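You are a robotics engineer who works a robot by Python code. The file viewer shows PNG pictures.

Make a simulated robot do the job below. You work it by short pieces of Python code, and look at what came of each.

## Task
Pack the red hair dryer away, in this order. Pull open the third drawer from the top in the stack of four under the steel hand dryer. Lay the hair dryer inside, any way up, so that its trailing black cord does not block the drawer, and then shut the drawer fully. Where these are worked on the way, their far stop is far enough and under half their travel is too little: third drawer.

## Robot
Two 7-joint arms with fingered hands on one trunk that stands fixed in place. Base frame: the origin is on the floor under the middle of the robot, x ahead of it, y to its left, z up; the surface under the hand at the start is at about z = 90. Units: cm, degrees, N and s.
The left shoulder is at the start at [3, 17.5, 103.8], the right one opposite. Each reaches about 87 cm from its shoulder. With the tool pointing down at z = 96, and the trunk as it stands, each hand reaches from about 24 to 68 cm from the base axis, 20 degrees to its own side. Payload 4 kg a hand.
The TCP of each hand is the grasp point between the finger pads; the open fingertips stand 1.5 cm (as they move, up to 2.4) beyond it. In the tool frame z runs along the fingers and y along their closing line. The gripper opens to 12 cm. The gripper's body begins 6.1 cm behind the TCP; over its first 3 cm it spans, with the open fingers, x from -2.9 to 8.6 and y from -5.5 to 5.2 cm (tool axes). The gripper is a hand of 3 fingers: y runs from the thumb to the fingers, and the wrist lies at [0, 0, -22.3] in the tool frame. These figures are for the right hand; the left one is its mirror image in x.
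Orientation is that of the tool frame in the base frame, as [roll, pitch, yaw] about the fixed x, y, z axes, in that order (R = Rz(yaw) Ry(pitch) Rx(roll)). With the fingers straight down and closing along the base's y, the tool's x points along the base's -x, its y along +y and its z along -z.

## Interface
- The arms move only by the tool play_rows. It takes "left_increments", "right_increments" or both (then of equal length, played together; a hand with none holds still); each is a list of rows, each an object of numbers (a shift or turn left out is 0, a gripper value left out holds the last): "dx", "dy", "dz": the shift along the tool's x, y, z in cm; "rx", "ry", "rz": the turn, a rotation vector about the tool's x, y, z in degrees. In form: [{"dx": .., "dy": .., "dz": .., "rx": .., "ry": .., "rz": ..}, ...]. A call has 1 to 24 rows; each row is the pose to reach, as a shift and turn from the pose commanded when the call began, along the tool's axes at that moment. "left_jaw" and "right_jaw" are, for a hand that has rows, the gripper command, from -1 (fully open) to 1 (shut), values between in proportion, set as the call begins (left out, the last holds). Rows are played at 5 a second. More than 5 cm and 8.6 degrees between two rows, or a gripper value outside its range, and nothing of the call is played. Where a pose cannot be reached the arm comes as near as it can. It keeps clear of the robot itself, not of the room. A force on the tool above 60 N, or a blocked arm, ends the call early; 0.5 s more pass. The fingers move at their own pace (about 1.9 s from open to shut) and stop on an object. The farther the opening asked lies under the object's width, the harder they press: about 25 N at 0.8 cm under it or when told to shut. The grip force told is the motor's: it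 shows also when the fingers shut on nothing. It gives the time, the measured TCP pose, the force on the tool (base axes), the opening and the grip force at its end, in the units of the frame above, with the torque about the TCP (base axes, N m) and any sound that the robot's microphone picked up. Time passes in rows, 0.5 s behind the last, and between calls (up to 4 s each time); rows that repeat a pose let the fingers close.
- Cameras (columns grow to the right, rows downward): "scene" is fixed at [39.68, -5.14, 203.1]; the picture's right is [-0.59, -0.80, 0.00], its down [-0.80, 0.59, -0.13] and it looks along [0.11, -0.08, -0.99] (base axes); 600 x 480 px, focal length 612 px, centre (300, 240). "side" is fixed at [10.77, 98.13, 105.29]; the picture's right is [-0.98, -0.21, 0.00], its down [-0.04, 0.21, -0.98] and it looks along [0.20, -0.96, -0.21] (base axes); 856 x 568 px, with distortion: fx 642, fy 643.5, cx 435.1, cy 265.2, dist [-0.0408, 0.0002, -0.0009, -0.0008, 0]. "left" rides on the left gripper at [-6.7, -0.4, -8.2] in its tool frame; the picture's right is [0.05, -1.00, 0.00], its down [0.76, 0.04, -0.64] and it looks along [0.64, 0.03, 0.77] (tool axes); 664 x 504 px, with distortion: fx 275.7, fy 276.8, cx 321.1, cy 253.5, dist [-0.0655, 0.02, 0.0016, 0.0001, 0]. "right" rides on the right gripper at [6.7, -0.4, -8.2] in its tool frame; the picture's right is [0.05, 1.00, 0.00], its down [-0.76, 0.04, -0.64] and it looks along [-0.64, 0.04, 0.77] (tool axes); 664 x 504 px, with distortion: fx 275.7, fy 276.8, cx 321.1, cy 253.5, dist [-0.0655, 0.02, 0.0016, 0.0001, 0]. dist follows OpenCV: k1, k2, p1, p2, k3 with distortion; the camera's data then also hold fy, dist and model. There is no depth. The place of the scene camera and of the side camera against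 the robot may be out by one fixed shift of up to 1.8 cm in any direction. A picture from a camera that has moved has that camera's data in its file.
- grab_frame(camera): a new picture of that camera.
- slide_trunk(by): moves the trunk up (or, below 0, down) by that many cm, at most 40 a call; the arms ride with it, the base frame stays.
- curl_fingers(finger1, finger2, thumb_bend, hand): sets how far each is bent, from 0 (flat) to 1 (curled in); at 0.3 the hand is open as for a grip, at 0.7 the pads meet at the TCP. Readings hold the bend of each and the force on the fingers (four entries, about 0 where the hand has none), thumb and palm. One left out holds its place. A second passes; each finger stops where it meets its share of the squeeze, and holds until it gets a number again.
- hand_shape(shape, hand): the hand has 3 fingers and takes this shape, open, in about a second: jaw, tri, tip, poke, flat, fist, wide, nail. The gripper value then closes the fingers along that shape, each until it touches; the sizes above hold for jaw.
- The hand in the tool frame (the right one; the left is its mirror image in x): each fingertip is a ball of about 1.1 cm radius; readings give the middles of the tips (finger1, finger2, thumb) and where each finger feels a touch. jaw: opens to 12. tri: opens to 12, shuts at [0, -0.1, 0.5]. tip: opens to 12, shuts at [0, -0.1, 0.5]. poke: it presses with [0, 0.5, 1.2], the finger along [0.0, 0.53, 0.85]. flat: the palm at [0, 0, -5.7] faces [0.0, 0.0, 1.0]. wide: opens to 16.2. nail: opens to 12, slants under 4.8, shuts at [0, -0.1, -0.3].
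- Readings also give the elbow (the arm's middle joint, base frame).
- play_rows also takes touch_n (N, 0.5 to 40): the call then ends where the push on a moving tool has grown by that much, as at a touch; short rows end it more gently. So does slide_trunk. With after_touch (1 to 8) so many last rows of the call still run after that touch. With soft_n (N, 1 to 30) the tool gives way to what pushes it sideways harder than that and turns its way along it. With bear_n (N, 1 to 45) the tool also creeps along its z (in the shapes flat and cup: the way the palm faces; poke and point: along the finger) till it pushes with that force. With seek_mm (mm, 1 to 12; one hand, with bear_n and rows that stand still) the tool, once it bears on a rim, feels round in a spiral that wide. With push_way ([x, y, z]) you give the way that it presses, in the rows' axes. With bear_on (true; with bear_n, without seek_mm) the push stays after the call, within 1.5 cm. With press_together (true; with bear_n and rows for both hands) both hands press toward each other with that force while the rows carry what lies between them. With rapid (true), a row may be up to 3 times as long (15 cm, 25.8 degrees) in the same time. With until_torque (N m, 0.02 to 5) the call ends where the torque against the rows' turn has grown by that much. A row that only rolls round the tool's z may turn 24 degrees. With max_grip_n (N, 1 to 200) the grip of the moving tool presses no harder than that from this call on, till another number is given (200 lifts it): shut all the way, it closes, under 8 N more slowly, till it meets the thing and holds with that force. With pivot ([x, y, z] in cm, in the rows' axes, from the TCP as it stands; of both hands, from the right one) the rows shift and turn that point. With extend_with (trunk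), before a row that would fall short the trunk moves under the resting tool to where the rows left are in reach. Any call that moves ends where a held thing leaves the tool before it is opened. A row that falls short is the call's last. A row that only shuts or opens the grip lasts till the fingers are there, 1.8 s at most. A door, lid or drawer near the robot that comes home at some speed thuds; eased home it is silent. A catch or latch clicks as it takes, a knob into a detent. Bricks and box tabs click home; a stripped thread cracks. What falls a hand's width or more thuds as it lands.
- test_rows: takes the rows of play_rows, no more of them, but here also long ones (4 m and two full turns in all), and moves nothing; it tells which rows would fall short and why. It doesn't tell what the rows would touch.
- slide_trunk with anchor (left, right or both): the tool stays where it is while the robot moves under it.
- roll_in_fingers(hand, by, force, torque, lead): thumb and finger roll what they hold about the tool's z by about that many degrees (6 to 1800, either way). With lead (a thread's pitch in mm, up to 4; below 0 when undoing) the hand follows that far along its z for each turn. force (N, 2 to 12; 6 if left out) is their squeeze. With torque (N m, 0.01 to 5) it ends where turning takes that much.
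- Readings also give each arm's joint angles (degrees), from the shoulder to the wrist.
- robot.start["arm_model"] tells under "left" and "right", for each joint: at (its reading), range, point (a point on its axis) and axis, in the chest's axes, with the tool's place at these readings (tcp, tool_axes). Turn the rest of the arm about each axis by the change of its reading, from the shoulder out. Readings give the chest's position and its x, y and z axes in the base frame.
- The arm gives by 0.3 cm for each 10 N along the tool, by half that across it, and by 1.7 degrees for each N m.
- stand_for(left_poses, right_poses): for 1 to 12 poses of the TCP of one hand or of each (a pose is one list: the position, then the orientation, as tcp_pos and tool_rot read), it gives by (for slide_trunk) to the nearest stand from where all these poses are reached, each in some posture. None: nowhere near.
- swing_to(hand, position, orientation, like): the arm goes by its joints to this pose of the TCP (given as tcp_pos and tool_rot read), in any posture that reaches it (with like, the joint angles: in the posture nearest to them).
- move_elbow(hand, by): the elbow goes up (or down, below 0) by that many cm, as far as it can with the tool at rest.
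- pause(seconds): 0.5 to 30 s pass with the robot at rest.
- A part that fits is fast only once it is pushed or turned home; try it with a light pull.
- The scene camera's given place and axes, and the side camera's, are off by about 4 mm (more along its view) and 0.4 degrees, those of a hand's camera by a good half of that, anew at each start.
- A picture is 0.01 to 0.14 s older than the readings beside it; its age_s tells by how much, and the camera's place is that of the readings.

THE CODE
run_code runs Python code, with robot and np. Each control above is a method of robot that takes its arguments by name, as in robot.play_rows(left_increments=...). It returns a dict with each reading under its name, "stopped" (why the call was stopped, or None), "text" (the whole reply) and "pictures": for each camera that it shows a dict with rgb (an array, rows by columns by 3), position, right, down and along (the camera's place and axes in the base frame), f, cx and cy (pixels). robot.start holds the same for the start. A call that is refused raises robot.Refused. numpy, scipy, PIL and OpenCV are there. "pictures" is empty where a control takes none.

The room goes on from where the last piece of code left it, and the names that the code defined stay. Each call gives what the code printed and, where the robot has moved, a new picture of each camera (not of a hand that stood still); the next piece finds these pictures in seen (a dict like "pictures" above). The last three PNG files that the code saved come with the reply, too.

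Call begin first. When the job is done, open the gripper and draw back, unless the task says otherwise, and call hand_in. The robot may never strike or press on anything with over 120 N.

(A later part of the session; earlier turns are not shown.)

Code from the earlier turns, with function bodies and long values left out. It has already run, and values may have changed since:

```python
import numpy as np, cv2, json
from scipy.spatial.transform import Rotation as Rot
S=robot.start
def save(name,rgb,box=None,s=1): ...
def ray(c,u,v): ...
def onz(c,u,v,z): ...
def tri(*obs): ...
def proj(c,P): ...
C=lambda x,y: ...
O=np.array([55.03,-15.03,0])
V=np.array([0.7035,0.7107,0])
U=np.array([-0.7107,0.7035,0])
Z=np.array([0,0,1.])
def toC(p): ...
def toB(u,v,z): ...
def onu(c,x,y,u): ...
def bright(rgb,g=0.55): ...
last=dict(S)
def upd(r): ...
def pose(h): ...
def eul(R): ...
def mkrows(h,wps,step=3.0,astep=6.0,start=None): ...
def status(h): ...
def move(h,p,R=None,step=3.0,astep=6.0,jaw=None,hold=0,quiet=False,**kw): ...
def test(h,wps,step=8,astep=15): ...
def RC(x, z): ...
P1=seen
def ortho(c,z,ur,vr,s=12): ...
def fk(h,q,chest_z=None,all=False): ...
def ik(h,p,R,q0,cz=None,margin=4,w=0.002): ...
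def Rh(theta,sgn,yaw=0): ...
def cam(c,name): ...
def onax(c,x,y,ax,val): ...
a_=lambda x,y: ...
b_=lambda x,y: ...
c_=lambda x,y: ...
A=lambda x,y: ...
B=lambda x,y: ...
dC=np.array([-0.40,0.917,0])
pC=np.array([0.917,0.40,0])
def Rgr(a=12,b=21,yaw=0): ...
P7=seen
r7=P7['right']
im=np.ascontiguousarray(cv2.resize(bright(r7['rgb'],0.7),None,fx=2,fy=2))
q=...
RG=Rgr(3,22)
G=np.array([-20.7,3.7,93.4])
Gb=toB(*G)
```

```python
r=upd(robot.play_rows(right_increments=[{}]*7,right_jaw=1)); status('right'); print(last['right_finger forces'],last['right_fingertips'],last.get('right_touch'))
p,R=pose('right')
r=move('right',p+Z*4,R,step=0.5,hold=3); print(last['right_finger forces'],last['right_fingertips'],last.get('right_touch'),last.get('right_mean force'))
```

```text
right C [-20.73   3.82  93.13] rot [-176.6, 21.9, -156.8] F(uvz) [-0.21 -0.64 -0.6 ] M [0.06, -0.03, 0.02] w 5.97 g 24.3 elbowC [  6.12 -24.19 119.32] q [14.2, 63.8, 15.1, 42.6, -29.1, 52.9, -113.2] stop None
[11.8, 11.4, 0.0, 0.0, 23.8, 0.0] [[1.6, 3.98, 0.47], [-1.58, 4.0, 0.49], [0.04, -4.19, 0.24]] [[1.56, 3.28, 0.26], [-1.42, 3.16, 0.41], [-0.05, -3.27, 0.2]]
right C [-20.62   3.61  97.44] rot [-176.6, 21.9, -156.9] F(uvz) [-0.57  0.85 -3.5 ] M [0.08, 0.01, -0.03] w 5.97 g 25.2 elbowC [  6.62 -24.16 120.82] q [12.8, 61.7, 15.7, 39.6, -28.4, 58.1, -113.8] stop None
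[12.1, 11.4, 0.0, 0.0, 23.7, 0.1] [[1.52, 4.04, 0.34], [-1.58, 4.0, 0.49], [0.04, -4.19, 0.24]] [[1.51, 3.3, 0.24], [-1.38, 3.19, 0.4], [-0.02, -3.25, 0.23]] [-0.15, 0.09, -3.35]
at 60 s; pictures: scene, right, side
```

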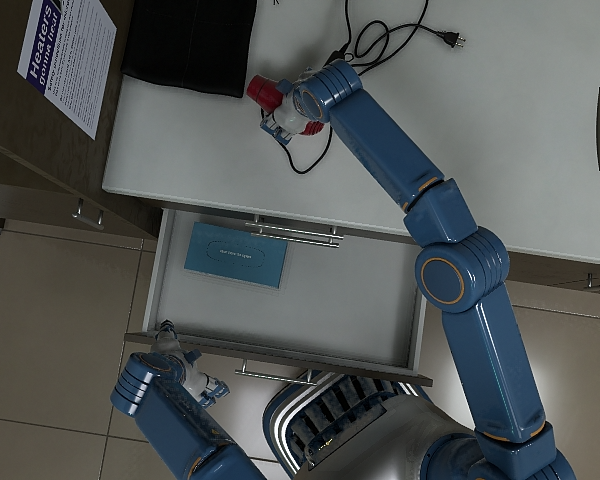

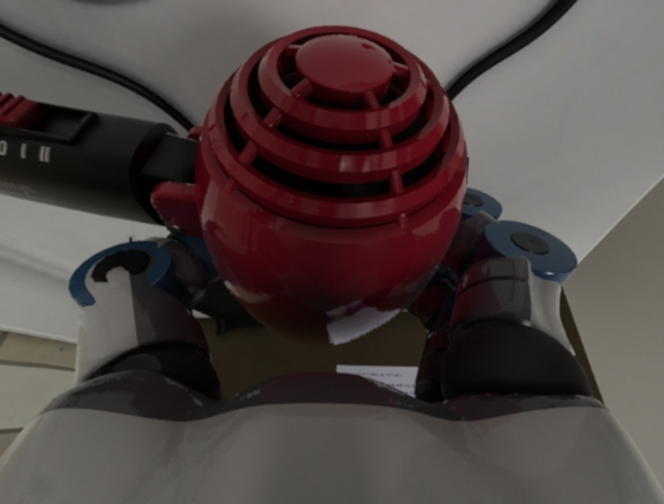

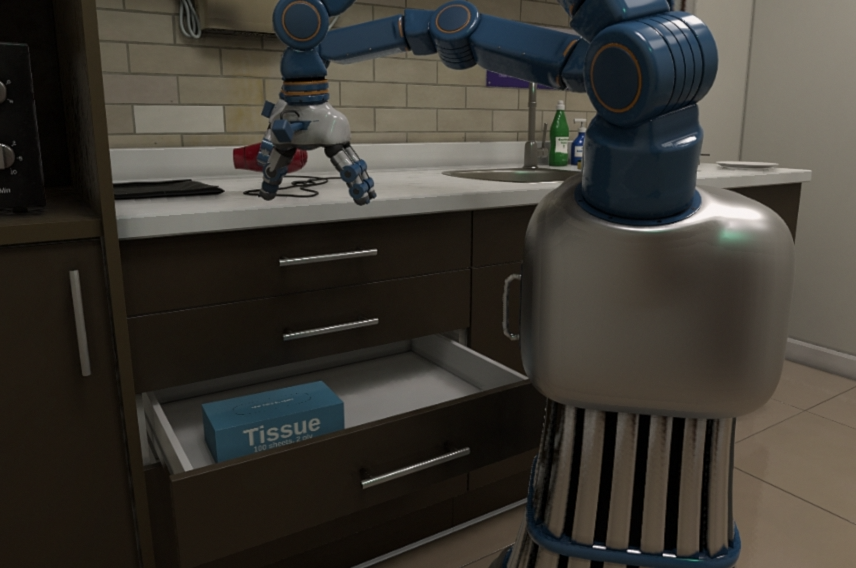

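```python
r=move('left',toB(30,26,100),None,step=2.5)
r=move('right',toB(-17,1,106),Rgr(3,22,-8),step=1.2,astep=3)
test('right',[(toB(10,-8,105),Rgr(3,22,-50)),(toB(10,-8,52),Rgr(3,22,-50))],step=5,astep=12)
r=move('right',toB(10,-8,105),Rgr(3,22,-50),step=1.3,astep=3)
```

```text
left C [ 30.08  26.05 100.03] rot [179.7, -8.0, -89.5] F(uvz) [-0.07 -0.21  0.2 ] M [0.02, 0.0, -0.02] w 11.87 g 0.1 elbowC [ 41.15   1.31 134.08] q [-31.2, 47.9, -62.8, 87.0, -146.8, -65.5, -33.2] stop None
right C [-17.03   1.24 105.9 ] rot [-176.8, 21.9, -164.8] F(uvz) [ 0.57 -0.14 -3.4 ] M [0.07, 0.02, 0.01] w 5.95 g 25.0 elbowC [  9.63 -28.14 129.24] q [9.8, 44.9, 12.5, 58.2, -28.8, 56.8, -99.6] stop None
17 every row is in reach
right fingertips at the last pose, as now bent (base frame): [[43.1, -9.8, 50.7], [45.5, -11.1, 51.9], [40.3, -17.7, 51.9]]
right C [ 10.1   -8.05 105.18] rot [-176.3, 22.2, 153.3] F(uvz) [-0.14 -0.57 -3.  ] M [0.05, -0.07, 0.04] w 5.97 g 24.6 elbowC [ 23.22 -35.05 142.23] q [-26.0, 14.4, -3.7, 123.7, -51.6, 49.4, -6.0] stop None
at 70 s; pictures: scene, right, left, side
```

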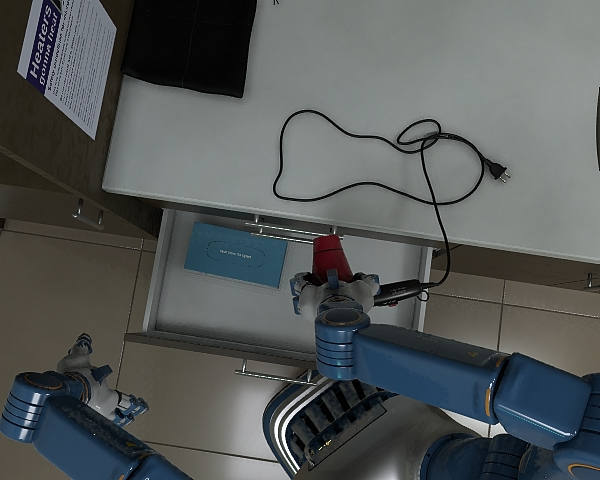

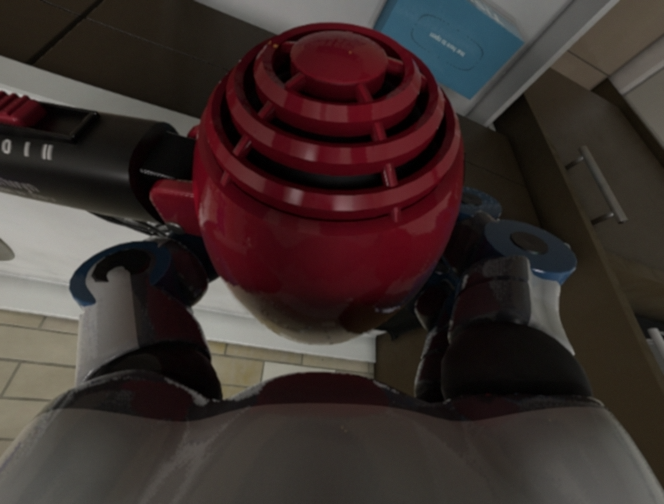

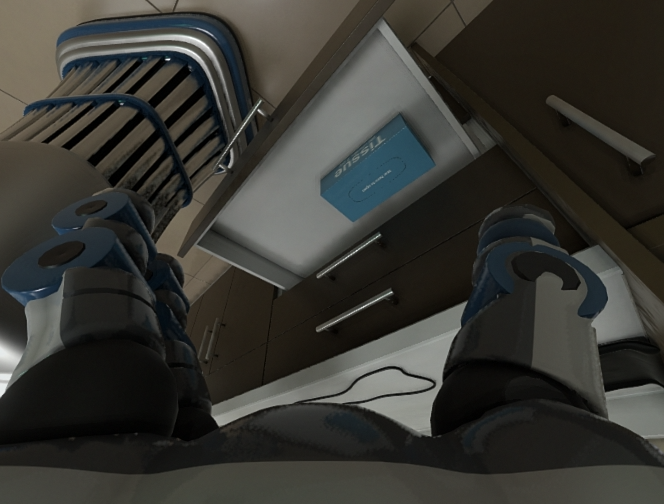

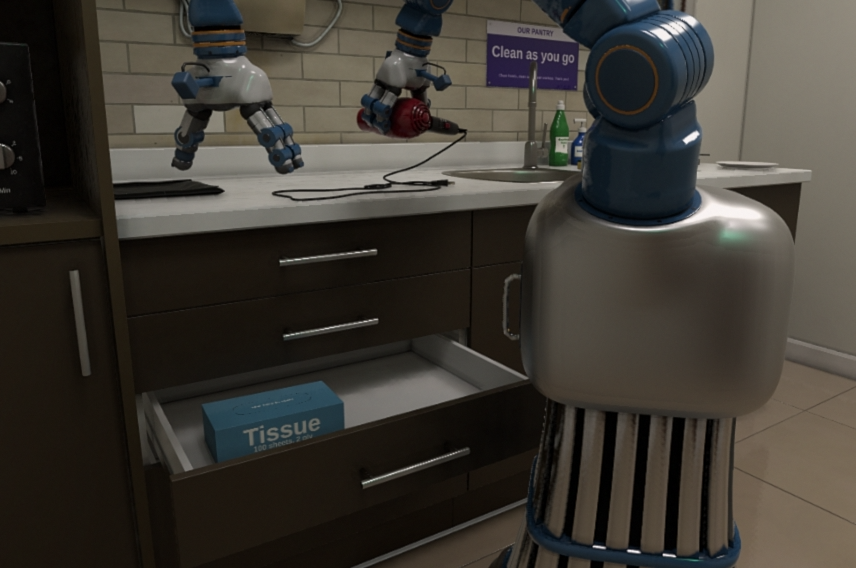

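```python
P8=seen
save('a.png',ortho(cam(P8['scene'],'scene'),90.3,(-35,20),(-45,15),s=20))
save('b.png',bright(P8['side']['rgb']),(250,60,500,230),5)
```

```text
at 70 s; pictures: a.png, b.png
```

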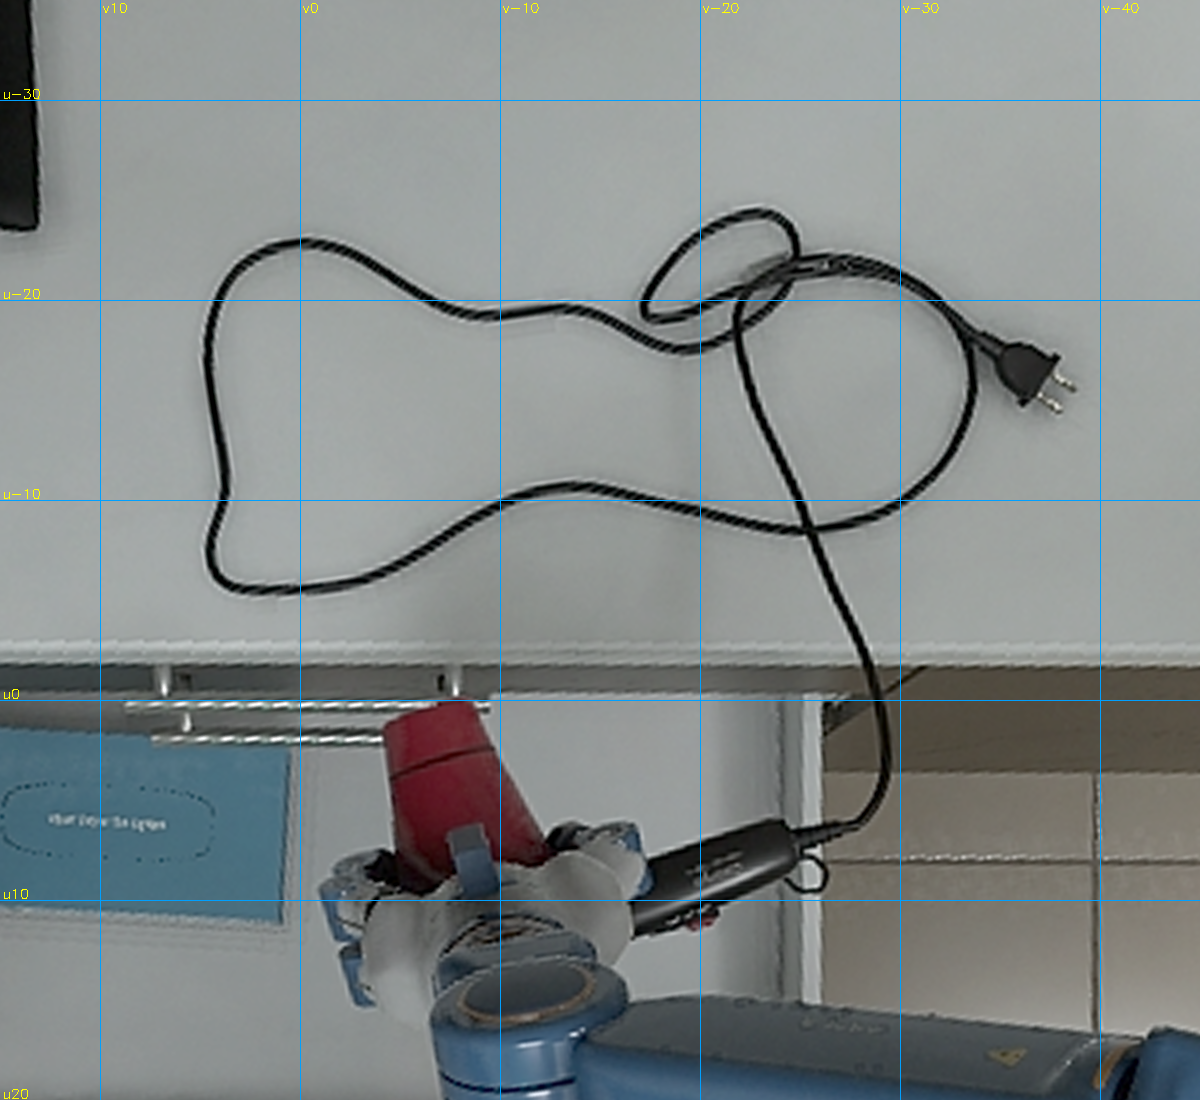

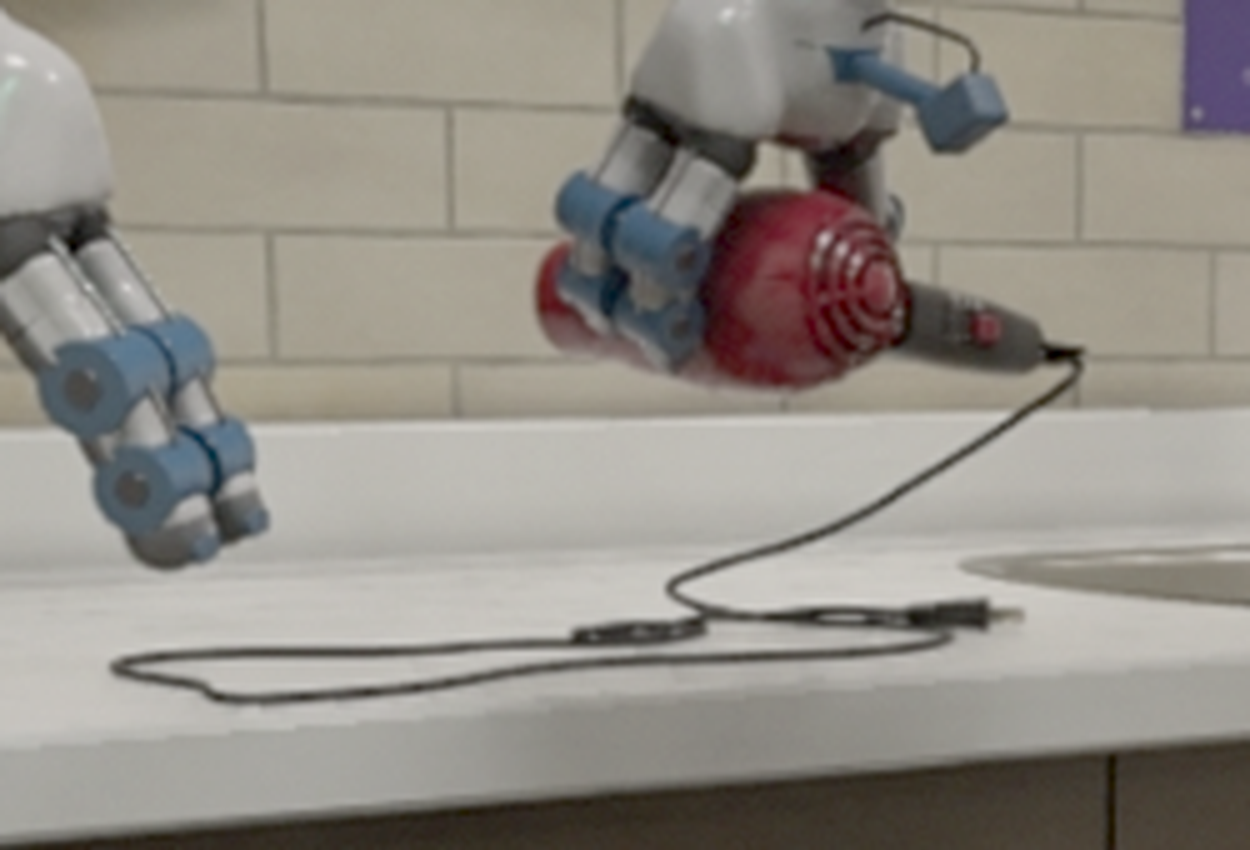

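```python
r=move('right',toB(-4,-5,115),Rgr(3,22,-50),step=1.2,astep=3)
r=upd(robot.slide_trunk(by=20)); status('right'); status('left')
```

```text
right C [ -4.1   -5.08 115.03] rot [-176.5, 22.3, 152.8] F(uvz) [-1.06  0.21 -3.5 ] M [0.1, -0.06, 0.04] w 5.97 g 25.4 elbowC [ 20.18 -32.85 140.09] q [-15.1, 20.9, -4.1, 88.5, -39.0, 62.9, -38.0] stop None
right C [ -4.1   -5.06 134.98] rot [-176.6, 21.7, 152.6] F(uvz) [-0.    0.71 -4.3 ] M [0.09, -0.09, -0.02] w 5.97 g 25.2 elbowC [ 19.84 -32.54 160.03] q [-14.6, 21.1, -3.6, 88.2, -38.5, 63.3, -38.3] stop None
left C [ 30.06  26.17 120.03] rot [179.7, -8.0, -89.5] F(uvz) [ 0.   -0.57  0.6 ] M [0.01, 0.02, 0.04] w 11.87 g 0.1 elbowC [ 41.38   1.17 154.11] q [-31.2, 47.9, -62.9, 87.0, -146.7, -65.5, -33.3] stop None
at 77 s; pictures: scene, right, left, side
```

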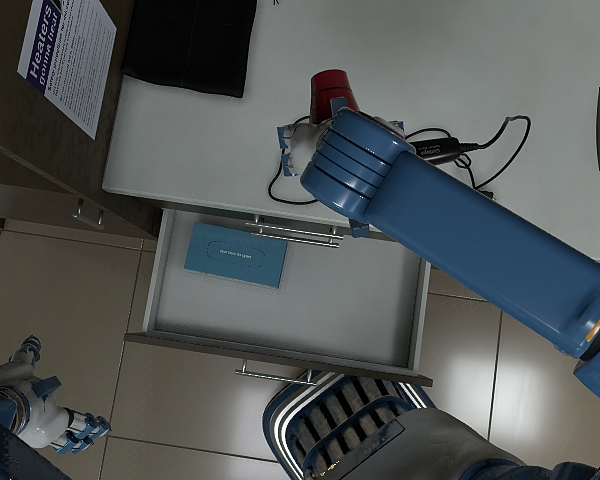

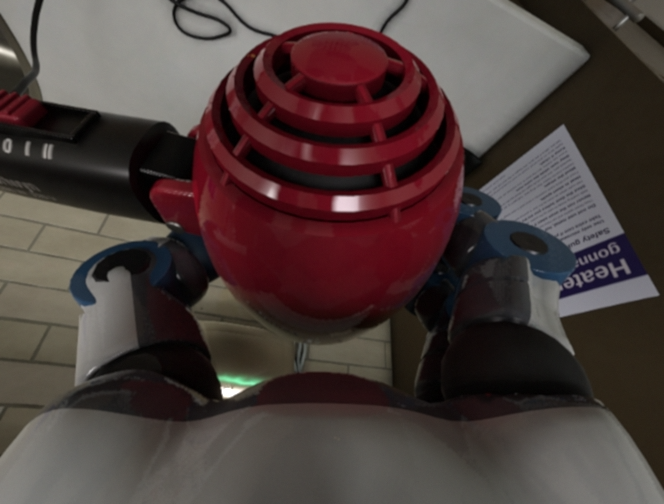

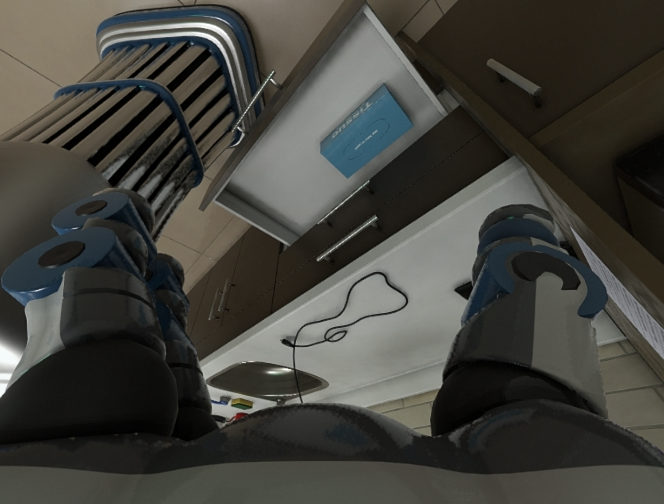

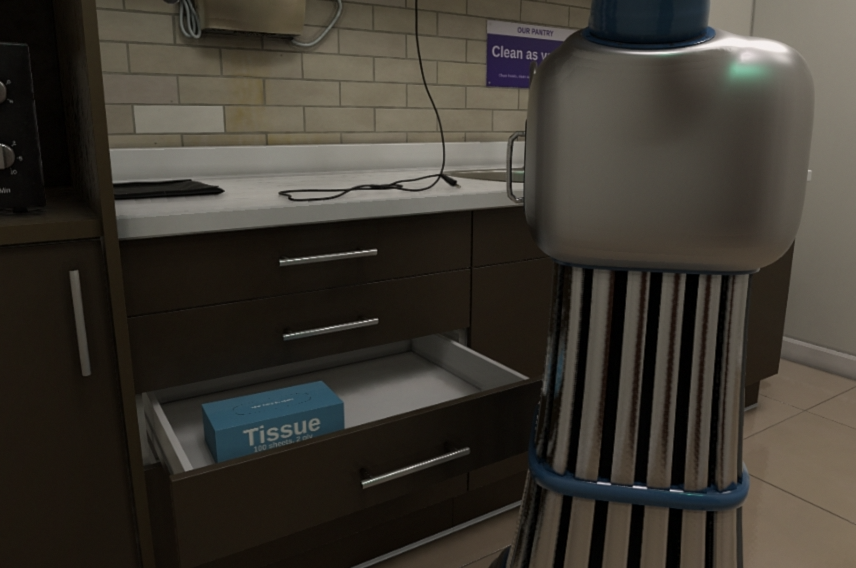

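```python
P9=seen
save('a.png',ortho(P9['left'],90.3,(-35,10),(-50,15),s=18))
save('b.png',bright(P9['side']['rgb']),(250,60,500,230),5)
save('c.png',bright(P9['scene']['rgb']),(380,90,560,230),6)
```

```text
at 77 s; pictures: a.png, b.png, c.png
```

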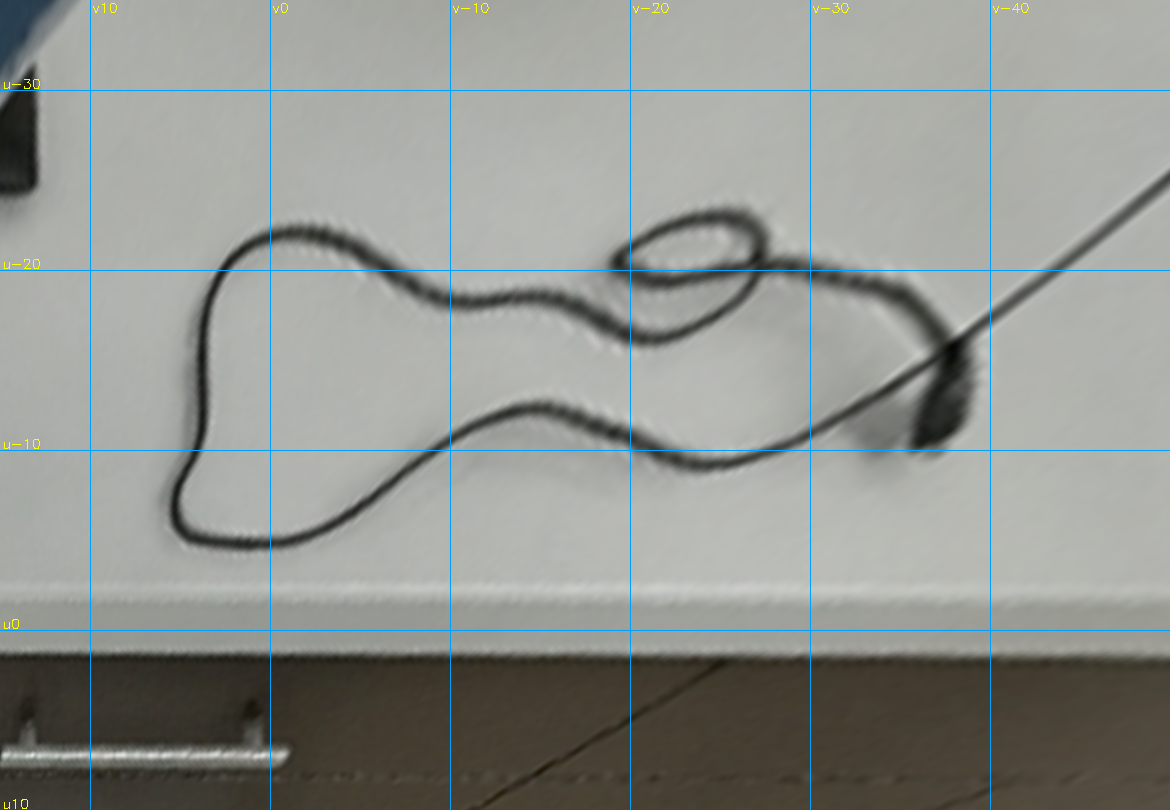

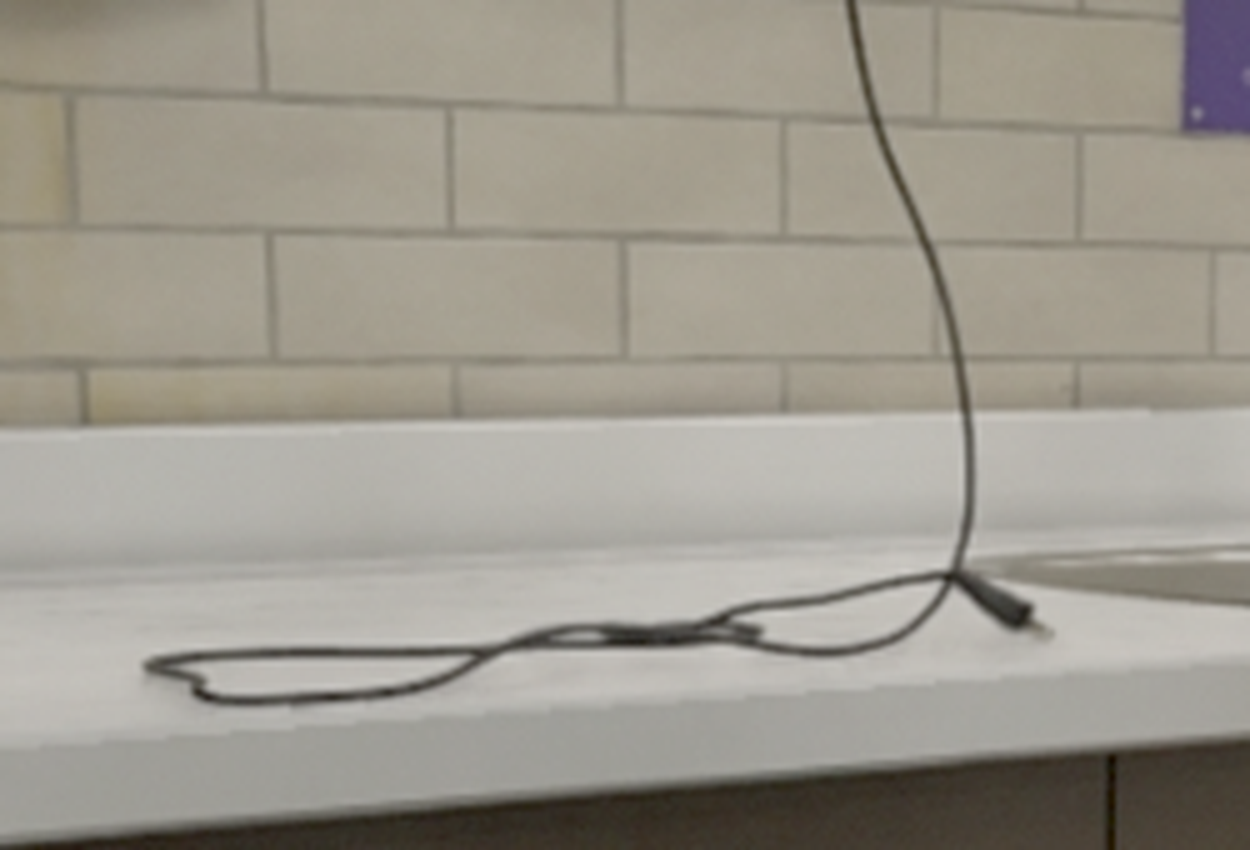

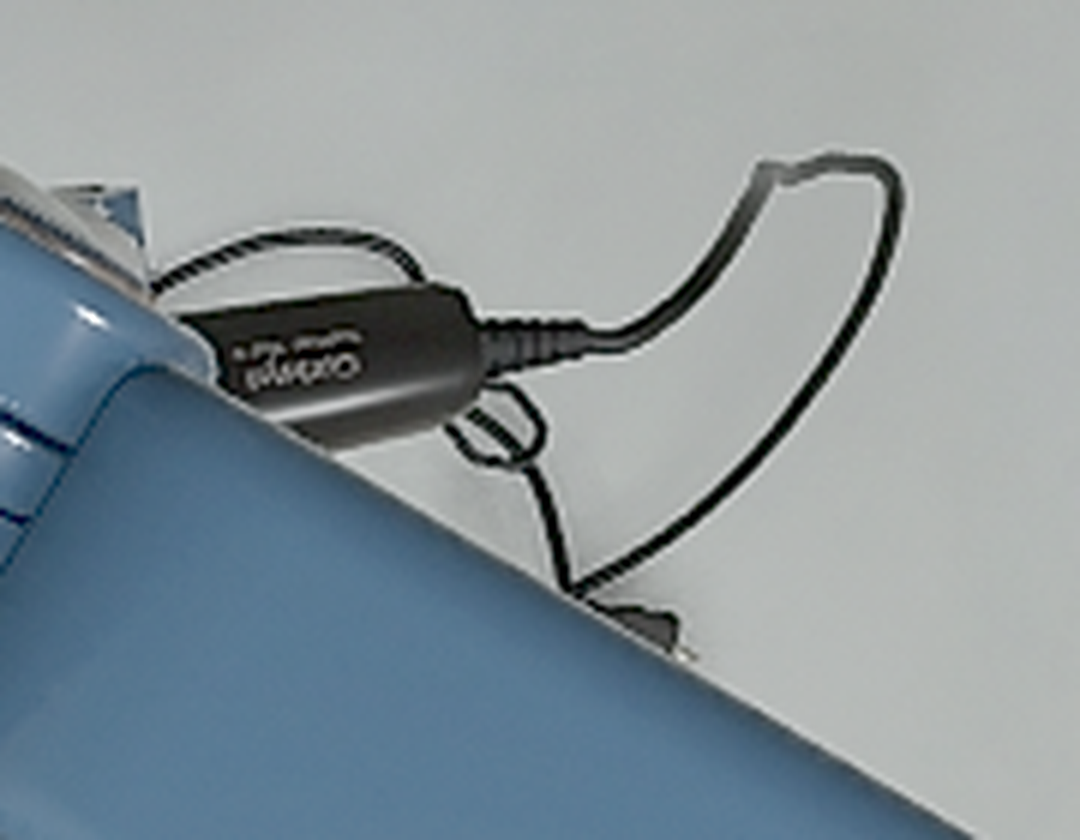

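```python
RP=Rgr(3,22,-10)
r=move('right',toB(14.5,-6,137),RP,step=1.0,astep=2.5)
g=robot.grab_frame(camera='side')['pictures']['side']; save('a.png',bright(g['rgb']),(250,0,550,230),4)
r=upd(robot.slide_trunk(by=-12)); status('right')
```

```text
right C [ 14.53  -6.06 136.94] rot [-176.5, 21.9, -167.2] F(uvz) [-0.5   0.35 -3.7 ] M [0.15, -0.01, -0.02] w 5.97 g 25.1 elbowC [ 26.05 -42.31 162.64] q [-22.0, 1.2, 7.7, 115.6, -32.5, 56.2, -59.6] stop None
right C [ 14.46  -6.14 124.98] rot [-176.5, 22.3, -166.6] F(uvz) [-0.14 -0.57 -4.1 ] M [0.11, -0.02, 0.0] w 5.97 g 24.8 elbowC [ 26.01 -42.61 150.76] q [-20.1, 1.1, 9.7, 115.9, -32.8, 55.7, -59.8] stop None
at 83 s; pictures: scene, right, left, side, a.png
```

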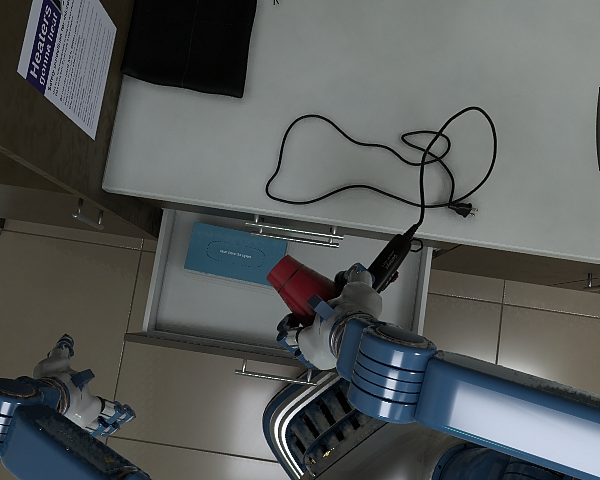

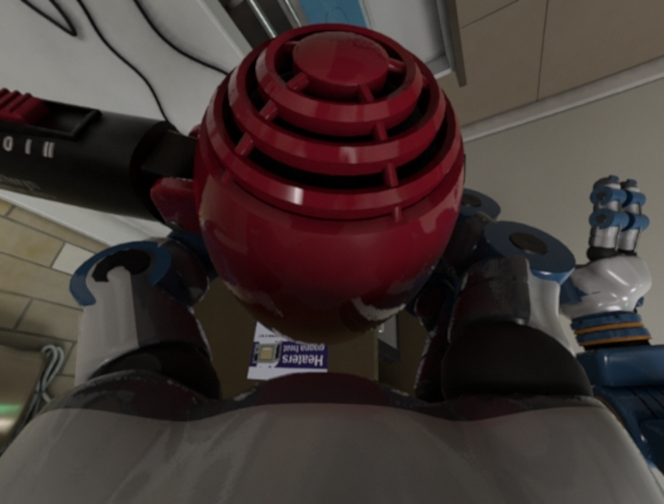

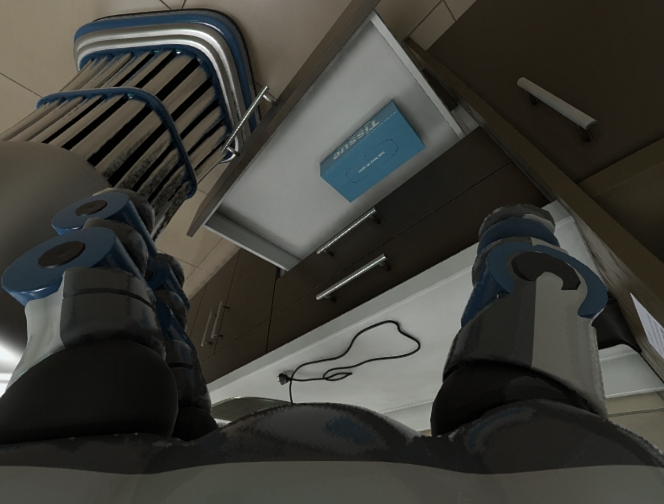

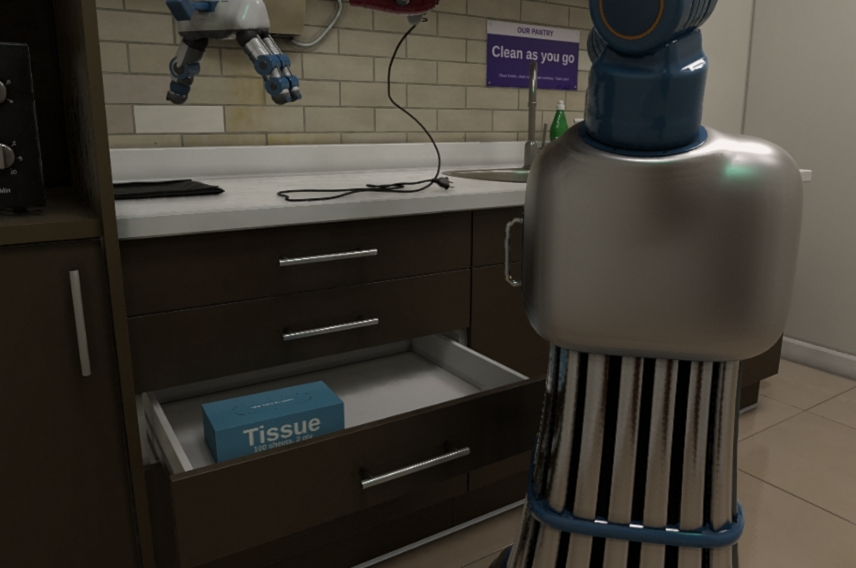

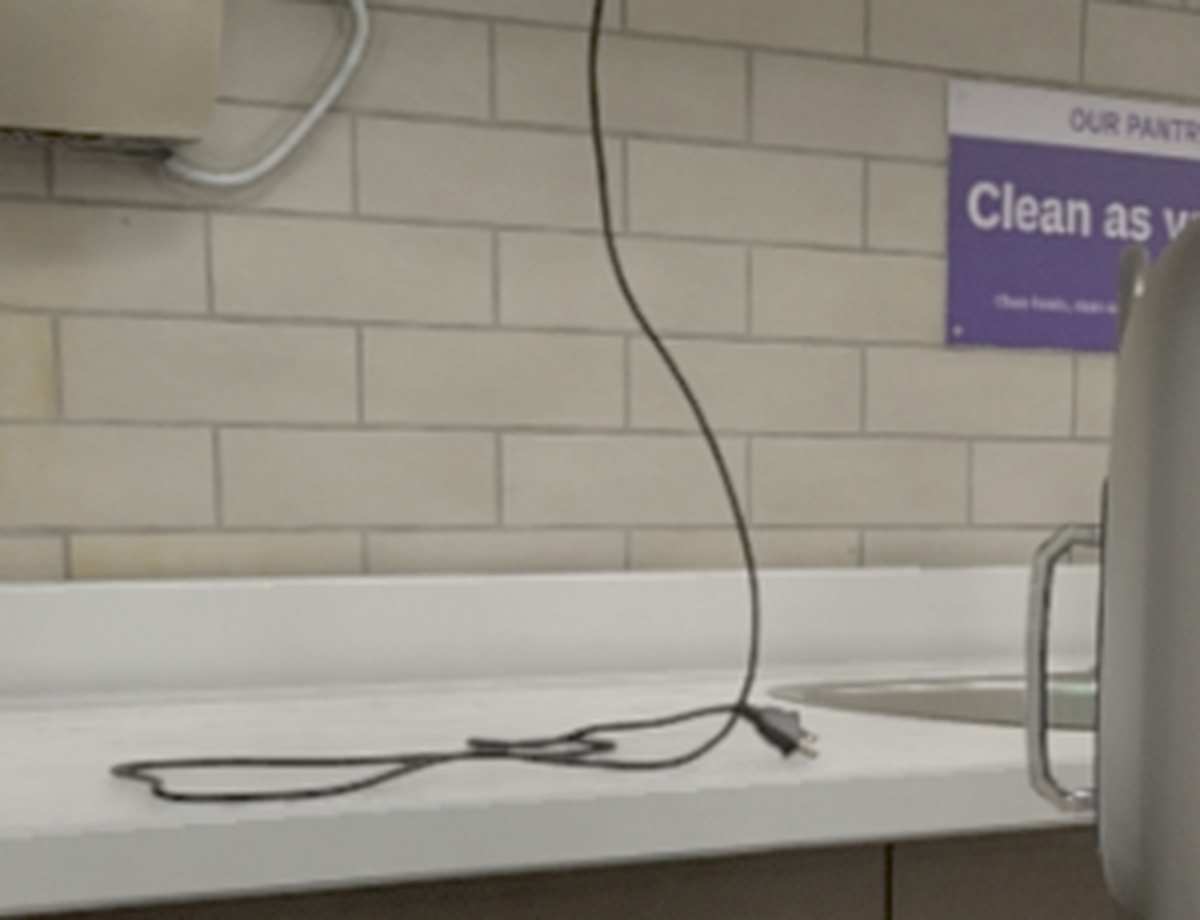

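```python
r=upd(robot.slide_trunk(by=-12)); status('right'); print(last['chest position'])
test('right',[(toB(14.5,-8,52),RP)],step=4)
r=move('right',toB(14.5,-7,88),RP,step=1.2)
```

```text
right C [ 14.43  -6.22 113.05] rot [-176.4, 22.4, -166.5] F(uvz) [-1.42  0.84 -4.1 ] M [0.08, 0.01, 0.0] w 5.94 g 24.8 elbowC [ 25.96 -42.49 138.72] q [-19.6, 1.1, 10.1, 116.0, -32.8, 55.7, -59.8] stop None
[0.06, -0.03, 106.83]
16 every row is in reach
right fingertips at the last pose, as now bent (base frame): [[36.8, -7.0, 50.7], [39.7, -6.5, 51.8], [39.9, -14.7, 51.8]]
right C [14.6  -7.05 87.82] rot [-175.9, 21.7, -167.1] F(uvz) [ 0.64 -0.35 -2.4 ] M [-0.17, -0.08, -0.09] w 5.98 g 25.1 elbowC [ 20.67 -28.63 134.99] q [-22.3, 27.4, -7.9, 139.0, -99.9, 20.2, 7.3] stop None
at 90 s; pictures: scene, right, left, side
```

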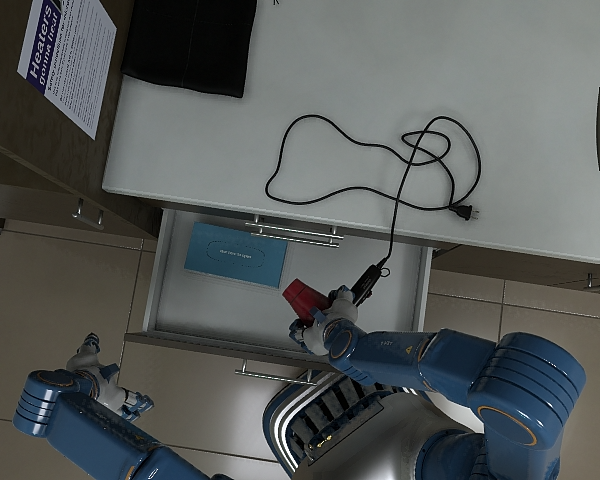

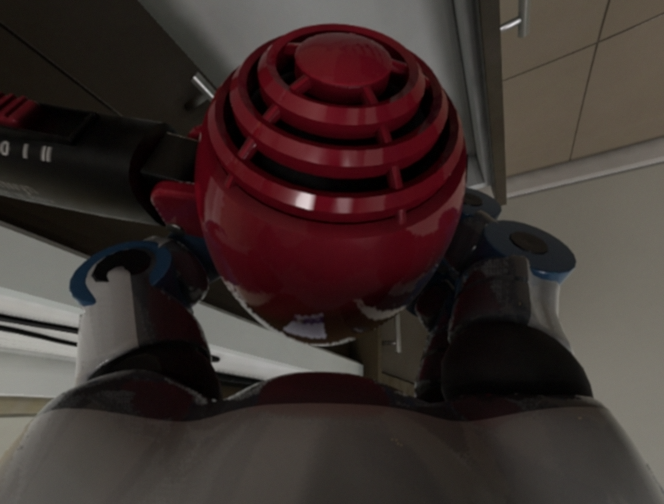

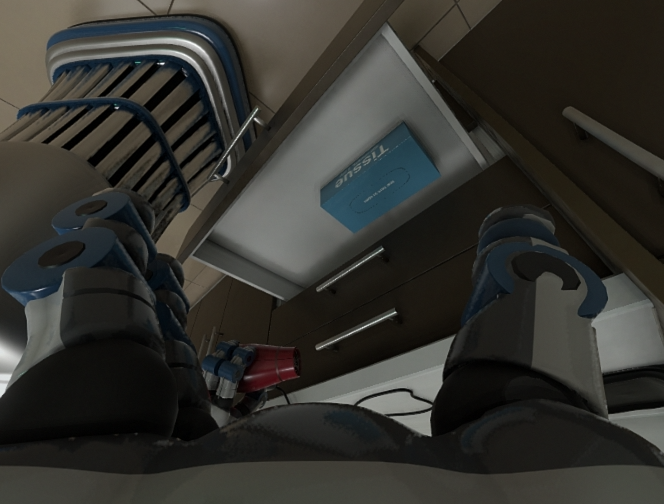

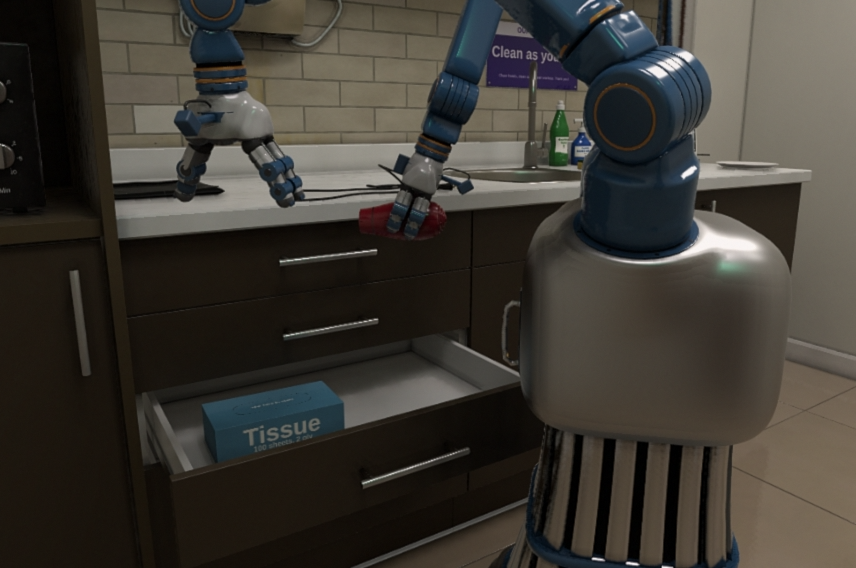

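```python
r=move('right',toB(14.5,-7,98),RP,step=1.2)
Rup=RC((0,0,1),(-0.9,-0.3,0.1))
pu=toB(22,20,125)
for q0 in (S['left_joint angles'],last['left_joint angles']):
    q,e=ik('left',pu,Rup,q0); print(q.round(0),e)
test('left',[(pu,Rup)],step=4,astep=12)
print(last['left_joint angles'])
```

```text
right C [14.33 -6.81 98.  ] rot [-177.0, 21.8, -167.3] F(uvz) [-0.42 -0.43 -3.4 ] M [0.11, -0.04, 0.02] w 5.98 g 25.4 elbowC [ 23.35 -37.26 138.23] q [-20.5, 11.2, -0.3, 133.8, -53.1, 29.9, -40.1] stop None
[ -1.  17. -19. 100.  88.  78. 147.] 0.0011489848449641332
[-23.  22. -48. 100. -84. -87. -33.] 0.000635353795343548
8 every row is in reach
left fingertips at the last pose, as now bent (base frame): [[47.3, 10.9, 123.6], [47.2, 11.1, 126.6], [59.9, 17.6, 125.1]]
[-31.2, 48.1, -63.1, 87.0, -146.5, -65.6, -33.5]
at 92 s; pictures: scene, right, side
```

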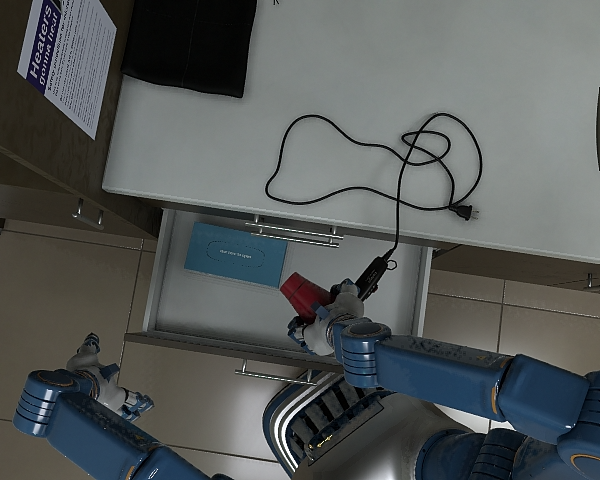

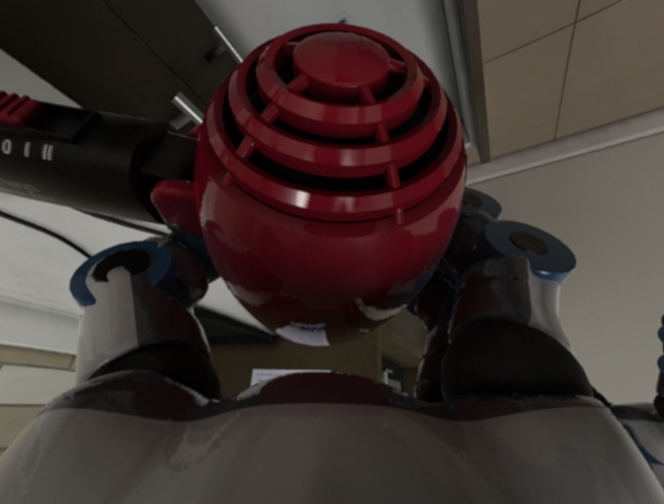

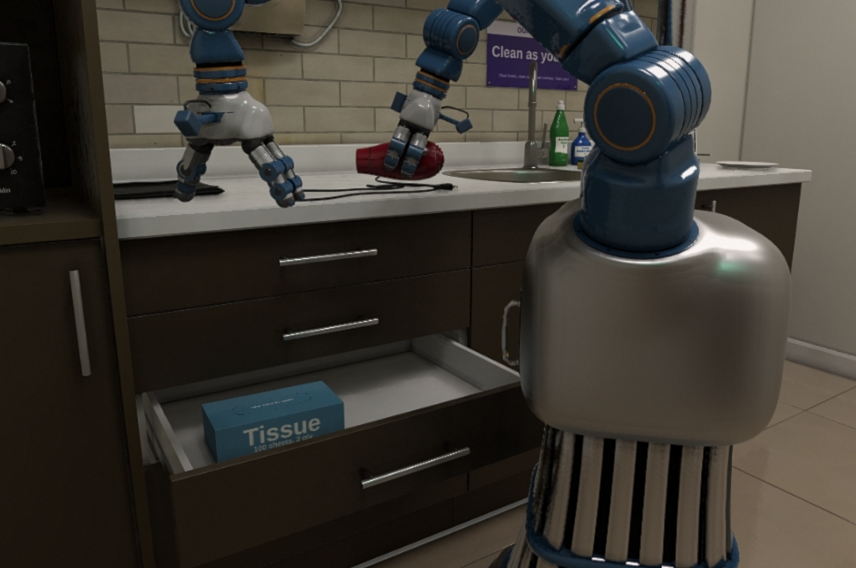

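```python
r=move('left',pu,Rup,step=2.5,astep=6)
```

```text
left C [ 22.16  20.04 125.01] rot [0.2, -83.8, 116.4] F(uvz) [0.28 0.14 0.2 ] M [0.0, -0.03, 0.0] w 11.87 g 0.0 elbowC [ 56.02   2.19 135.99] q [-17.4, 19.7, -39.9, 100.3, -86.7, -84.8, -33.5] stop None
at 96 s; pictures: scene, left, side
```

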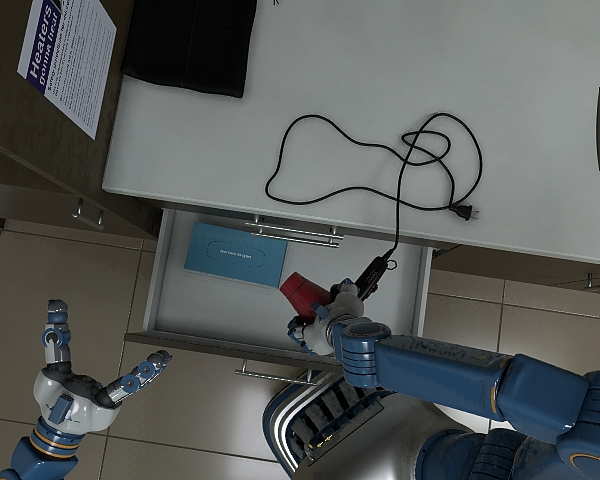

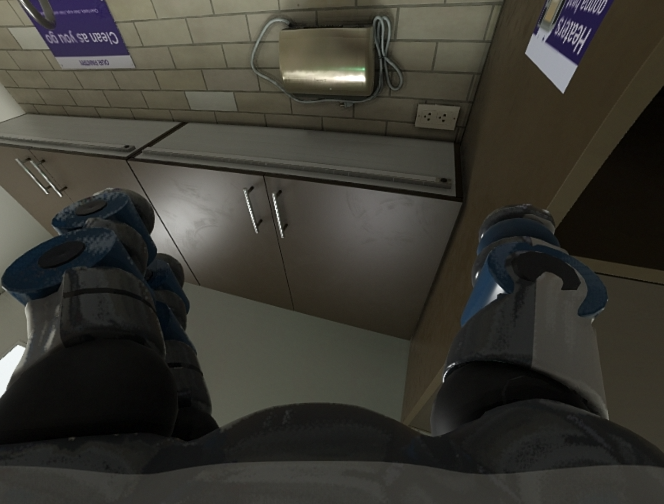

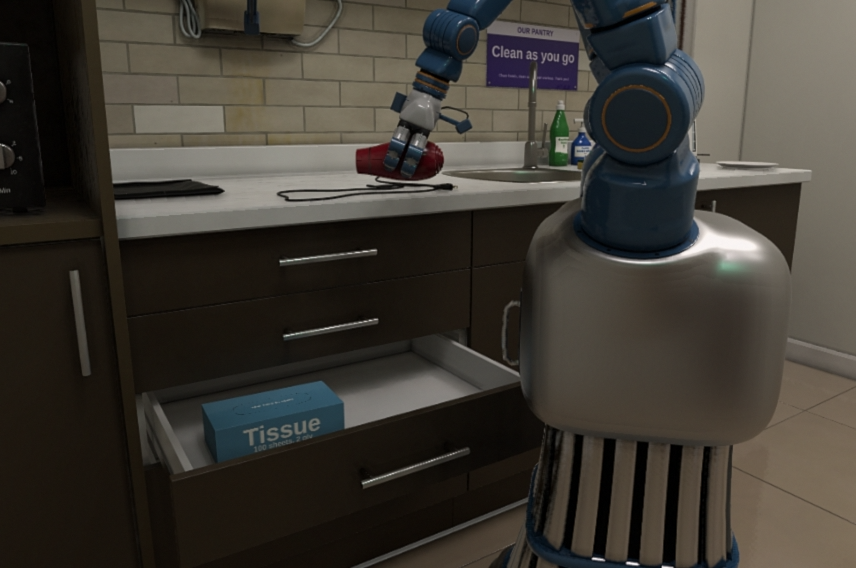

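```python
PA=seen; la=PA['left']
def onv(c,x,y,v):
    o,r=ray(c,x,y); t=(v-(o-O)@V)/(r@V); return o+r*t
for p in [(461,203),(411,339),(460,143),(403,420)]: print(p,toC(onv(la,*p,36)))
for p in [(461,203),(411,339),(200,286),(130,162)]: print(p,toC(onu(la,*p,-30)))
def Rpitch(R,deg): # pitch about the tool's closing line, nozzle up
    return R@Rot.from_rotvec([0,-np.radians(deg),0]).as_matrix()
print(Rpitch(RP,68)[:,2])
q=last['right_joint angles']
for p,pi in [((8,-10,112),0),((4,-12,125),10),((4,-12,140),35),((4,-12,155),60),((4,-12,165),70),((4,-12,170),85),((22,-8,170),85),((22,-8,165),70),((22,-8,150),50),((22,-8,135),20),((20,-8,120),0),((17,-8,100),0)]:
    q,e=ik('right',toB(*p),Rpitch(RP,pi),q); _,_,pts=fk('right',q,all=True); print(p,pi,round(e,1),q.round(0),'elbow',toC(pts[3]),'wrist',toC(pts[5]))
save('a.png',bright(la['rgb']),None,2)
```

```text
(461, 203) [-33.65  36.   158.8 ]
(411, 339) [-31.01  36.   225.06]
(460, 143) [-63.83  36.   156.85]
(403, 420) [  1.58  36.   219.33]
(461, 203) [-30.    35.22 156.39]
(411, 339) [-30.    35.77 223.24]
(200, 286) [-30.   -68.26 225.88]
(130, 162) [-30.   -66.73 157.21]
[0.98 0.2  0.  ]
(8, -10, 112) 0 0.0 [-19.  -1.  -3. 116. -30.  52. -74.] elbow [ 25.79 -44.13 138.44] wrist [ 13.59 -16.31 132.6 ]
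(4, -12, 125) 10 0.0 [-20.  -7.  -4.  99. -25.  63. -85.] elbow [ 27.24 -47.2  138.13] wrist [ 11.42 -21.24 143.84]
(4, -12, 140) 35 0.0 [-23. -14.  -0.  89. -27.  55. -86.] elbow [ 28.96 -50.49 137.42] wrist [ 14.9  -27.18 152.1 ]
(4, -12, 155) 60 0.0 [-26. -12.   2.  75. -29.  44. -87.] elbow [ 28.65 -49.89 137.59] wrist [ 16.34 -30.27 158.09]
(4, -12, 165) 70 0.0 [-28.  -2.   5.  51. -28.  48. -92.] elbow [ 26.76 -44.46 138.65] wrist [ 16.27 -30.56 164.22]
(4, -12, 170) 85 0.0 [-28.  -2.   3.  52. -26.  31. -94.] elbow [ 26.67 -44.51 138.62] wrist [ 15.46 -29.94 163.5 ]
(22, -8, 170) 85 0.0 [-44.  -2.  24.  64. -81.  50. -49.] elbow [ 28.5  -44.29 139.1 ] wrist [ 33.46 -25.94 163.5 ]
(22, -8, 165) 70 0.0 [-45.  -1.  26.  62. -72.  65. -56.] elbow [ 28.63 -43.86 139.2 ] wrist [ 34.27 -26.56 164.22]
(22, -8, 150) 50 0.0 [-43. -10.  20.  86. -57.  68. -50.] elbow [ 28.54 -49.17 137.82] wrist [ 34.03 -25.42 156.86]
(22, -8, 135) 20 0.0 [-41.  -8.  14.  95. -39.  78. -52.] elbow [ 28.14 -47.68 138.22] wrist [ 31.02 -19.9  151.51]
(20, -8, 120) 0 0.0 [-35.  -4.   7. 110. -29.  70. -56.] elbow [ 27.27 -45.13 138.65] wrist [ 25.59 -14.31 140.6 ]
(17, -8, 100) 0 0.0 [-28.   7.  -2. 136. -50.  34. -39.] elbow [ 24.82 -39.34 138.64] wrist [ 22.59 -14.31 120.6 ]
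at 96 s; pictures: a.png
```

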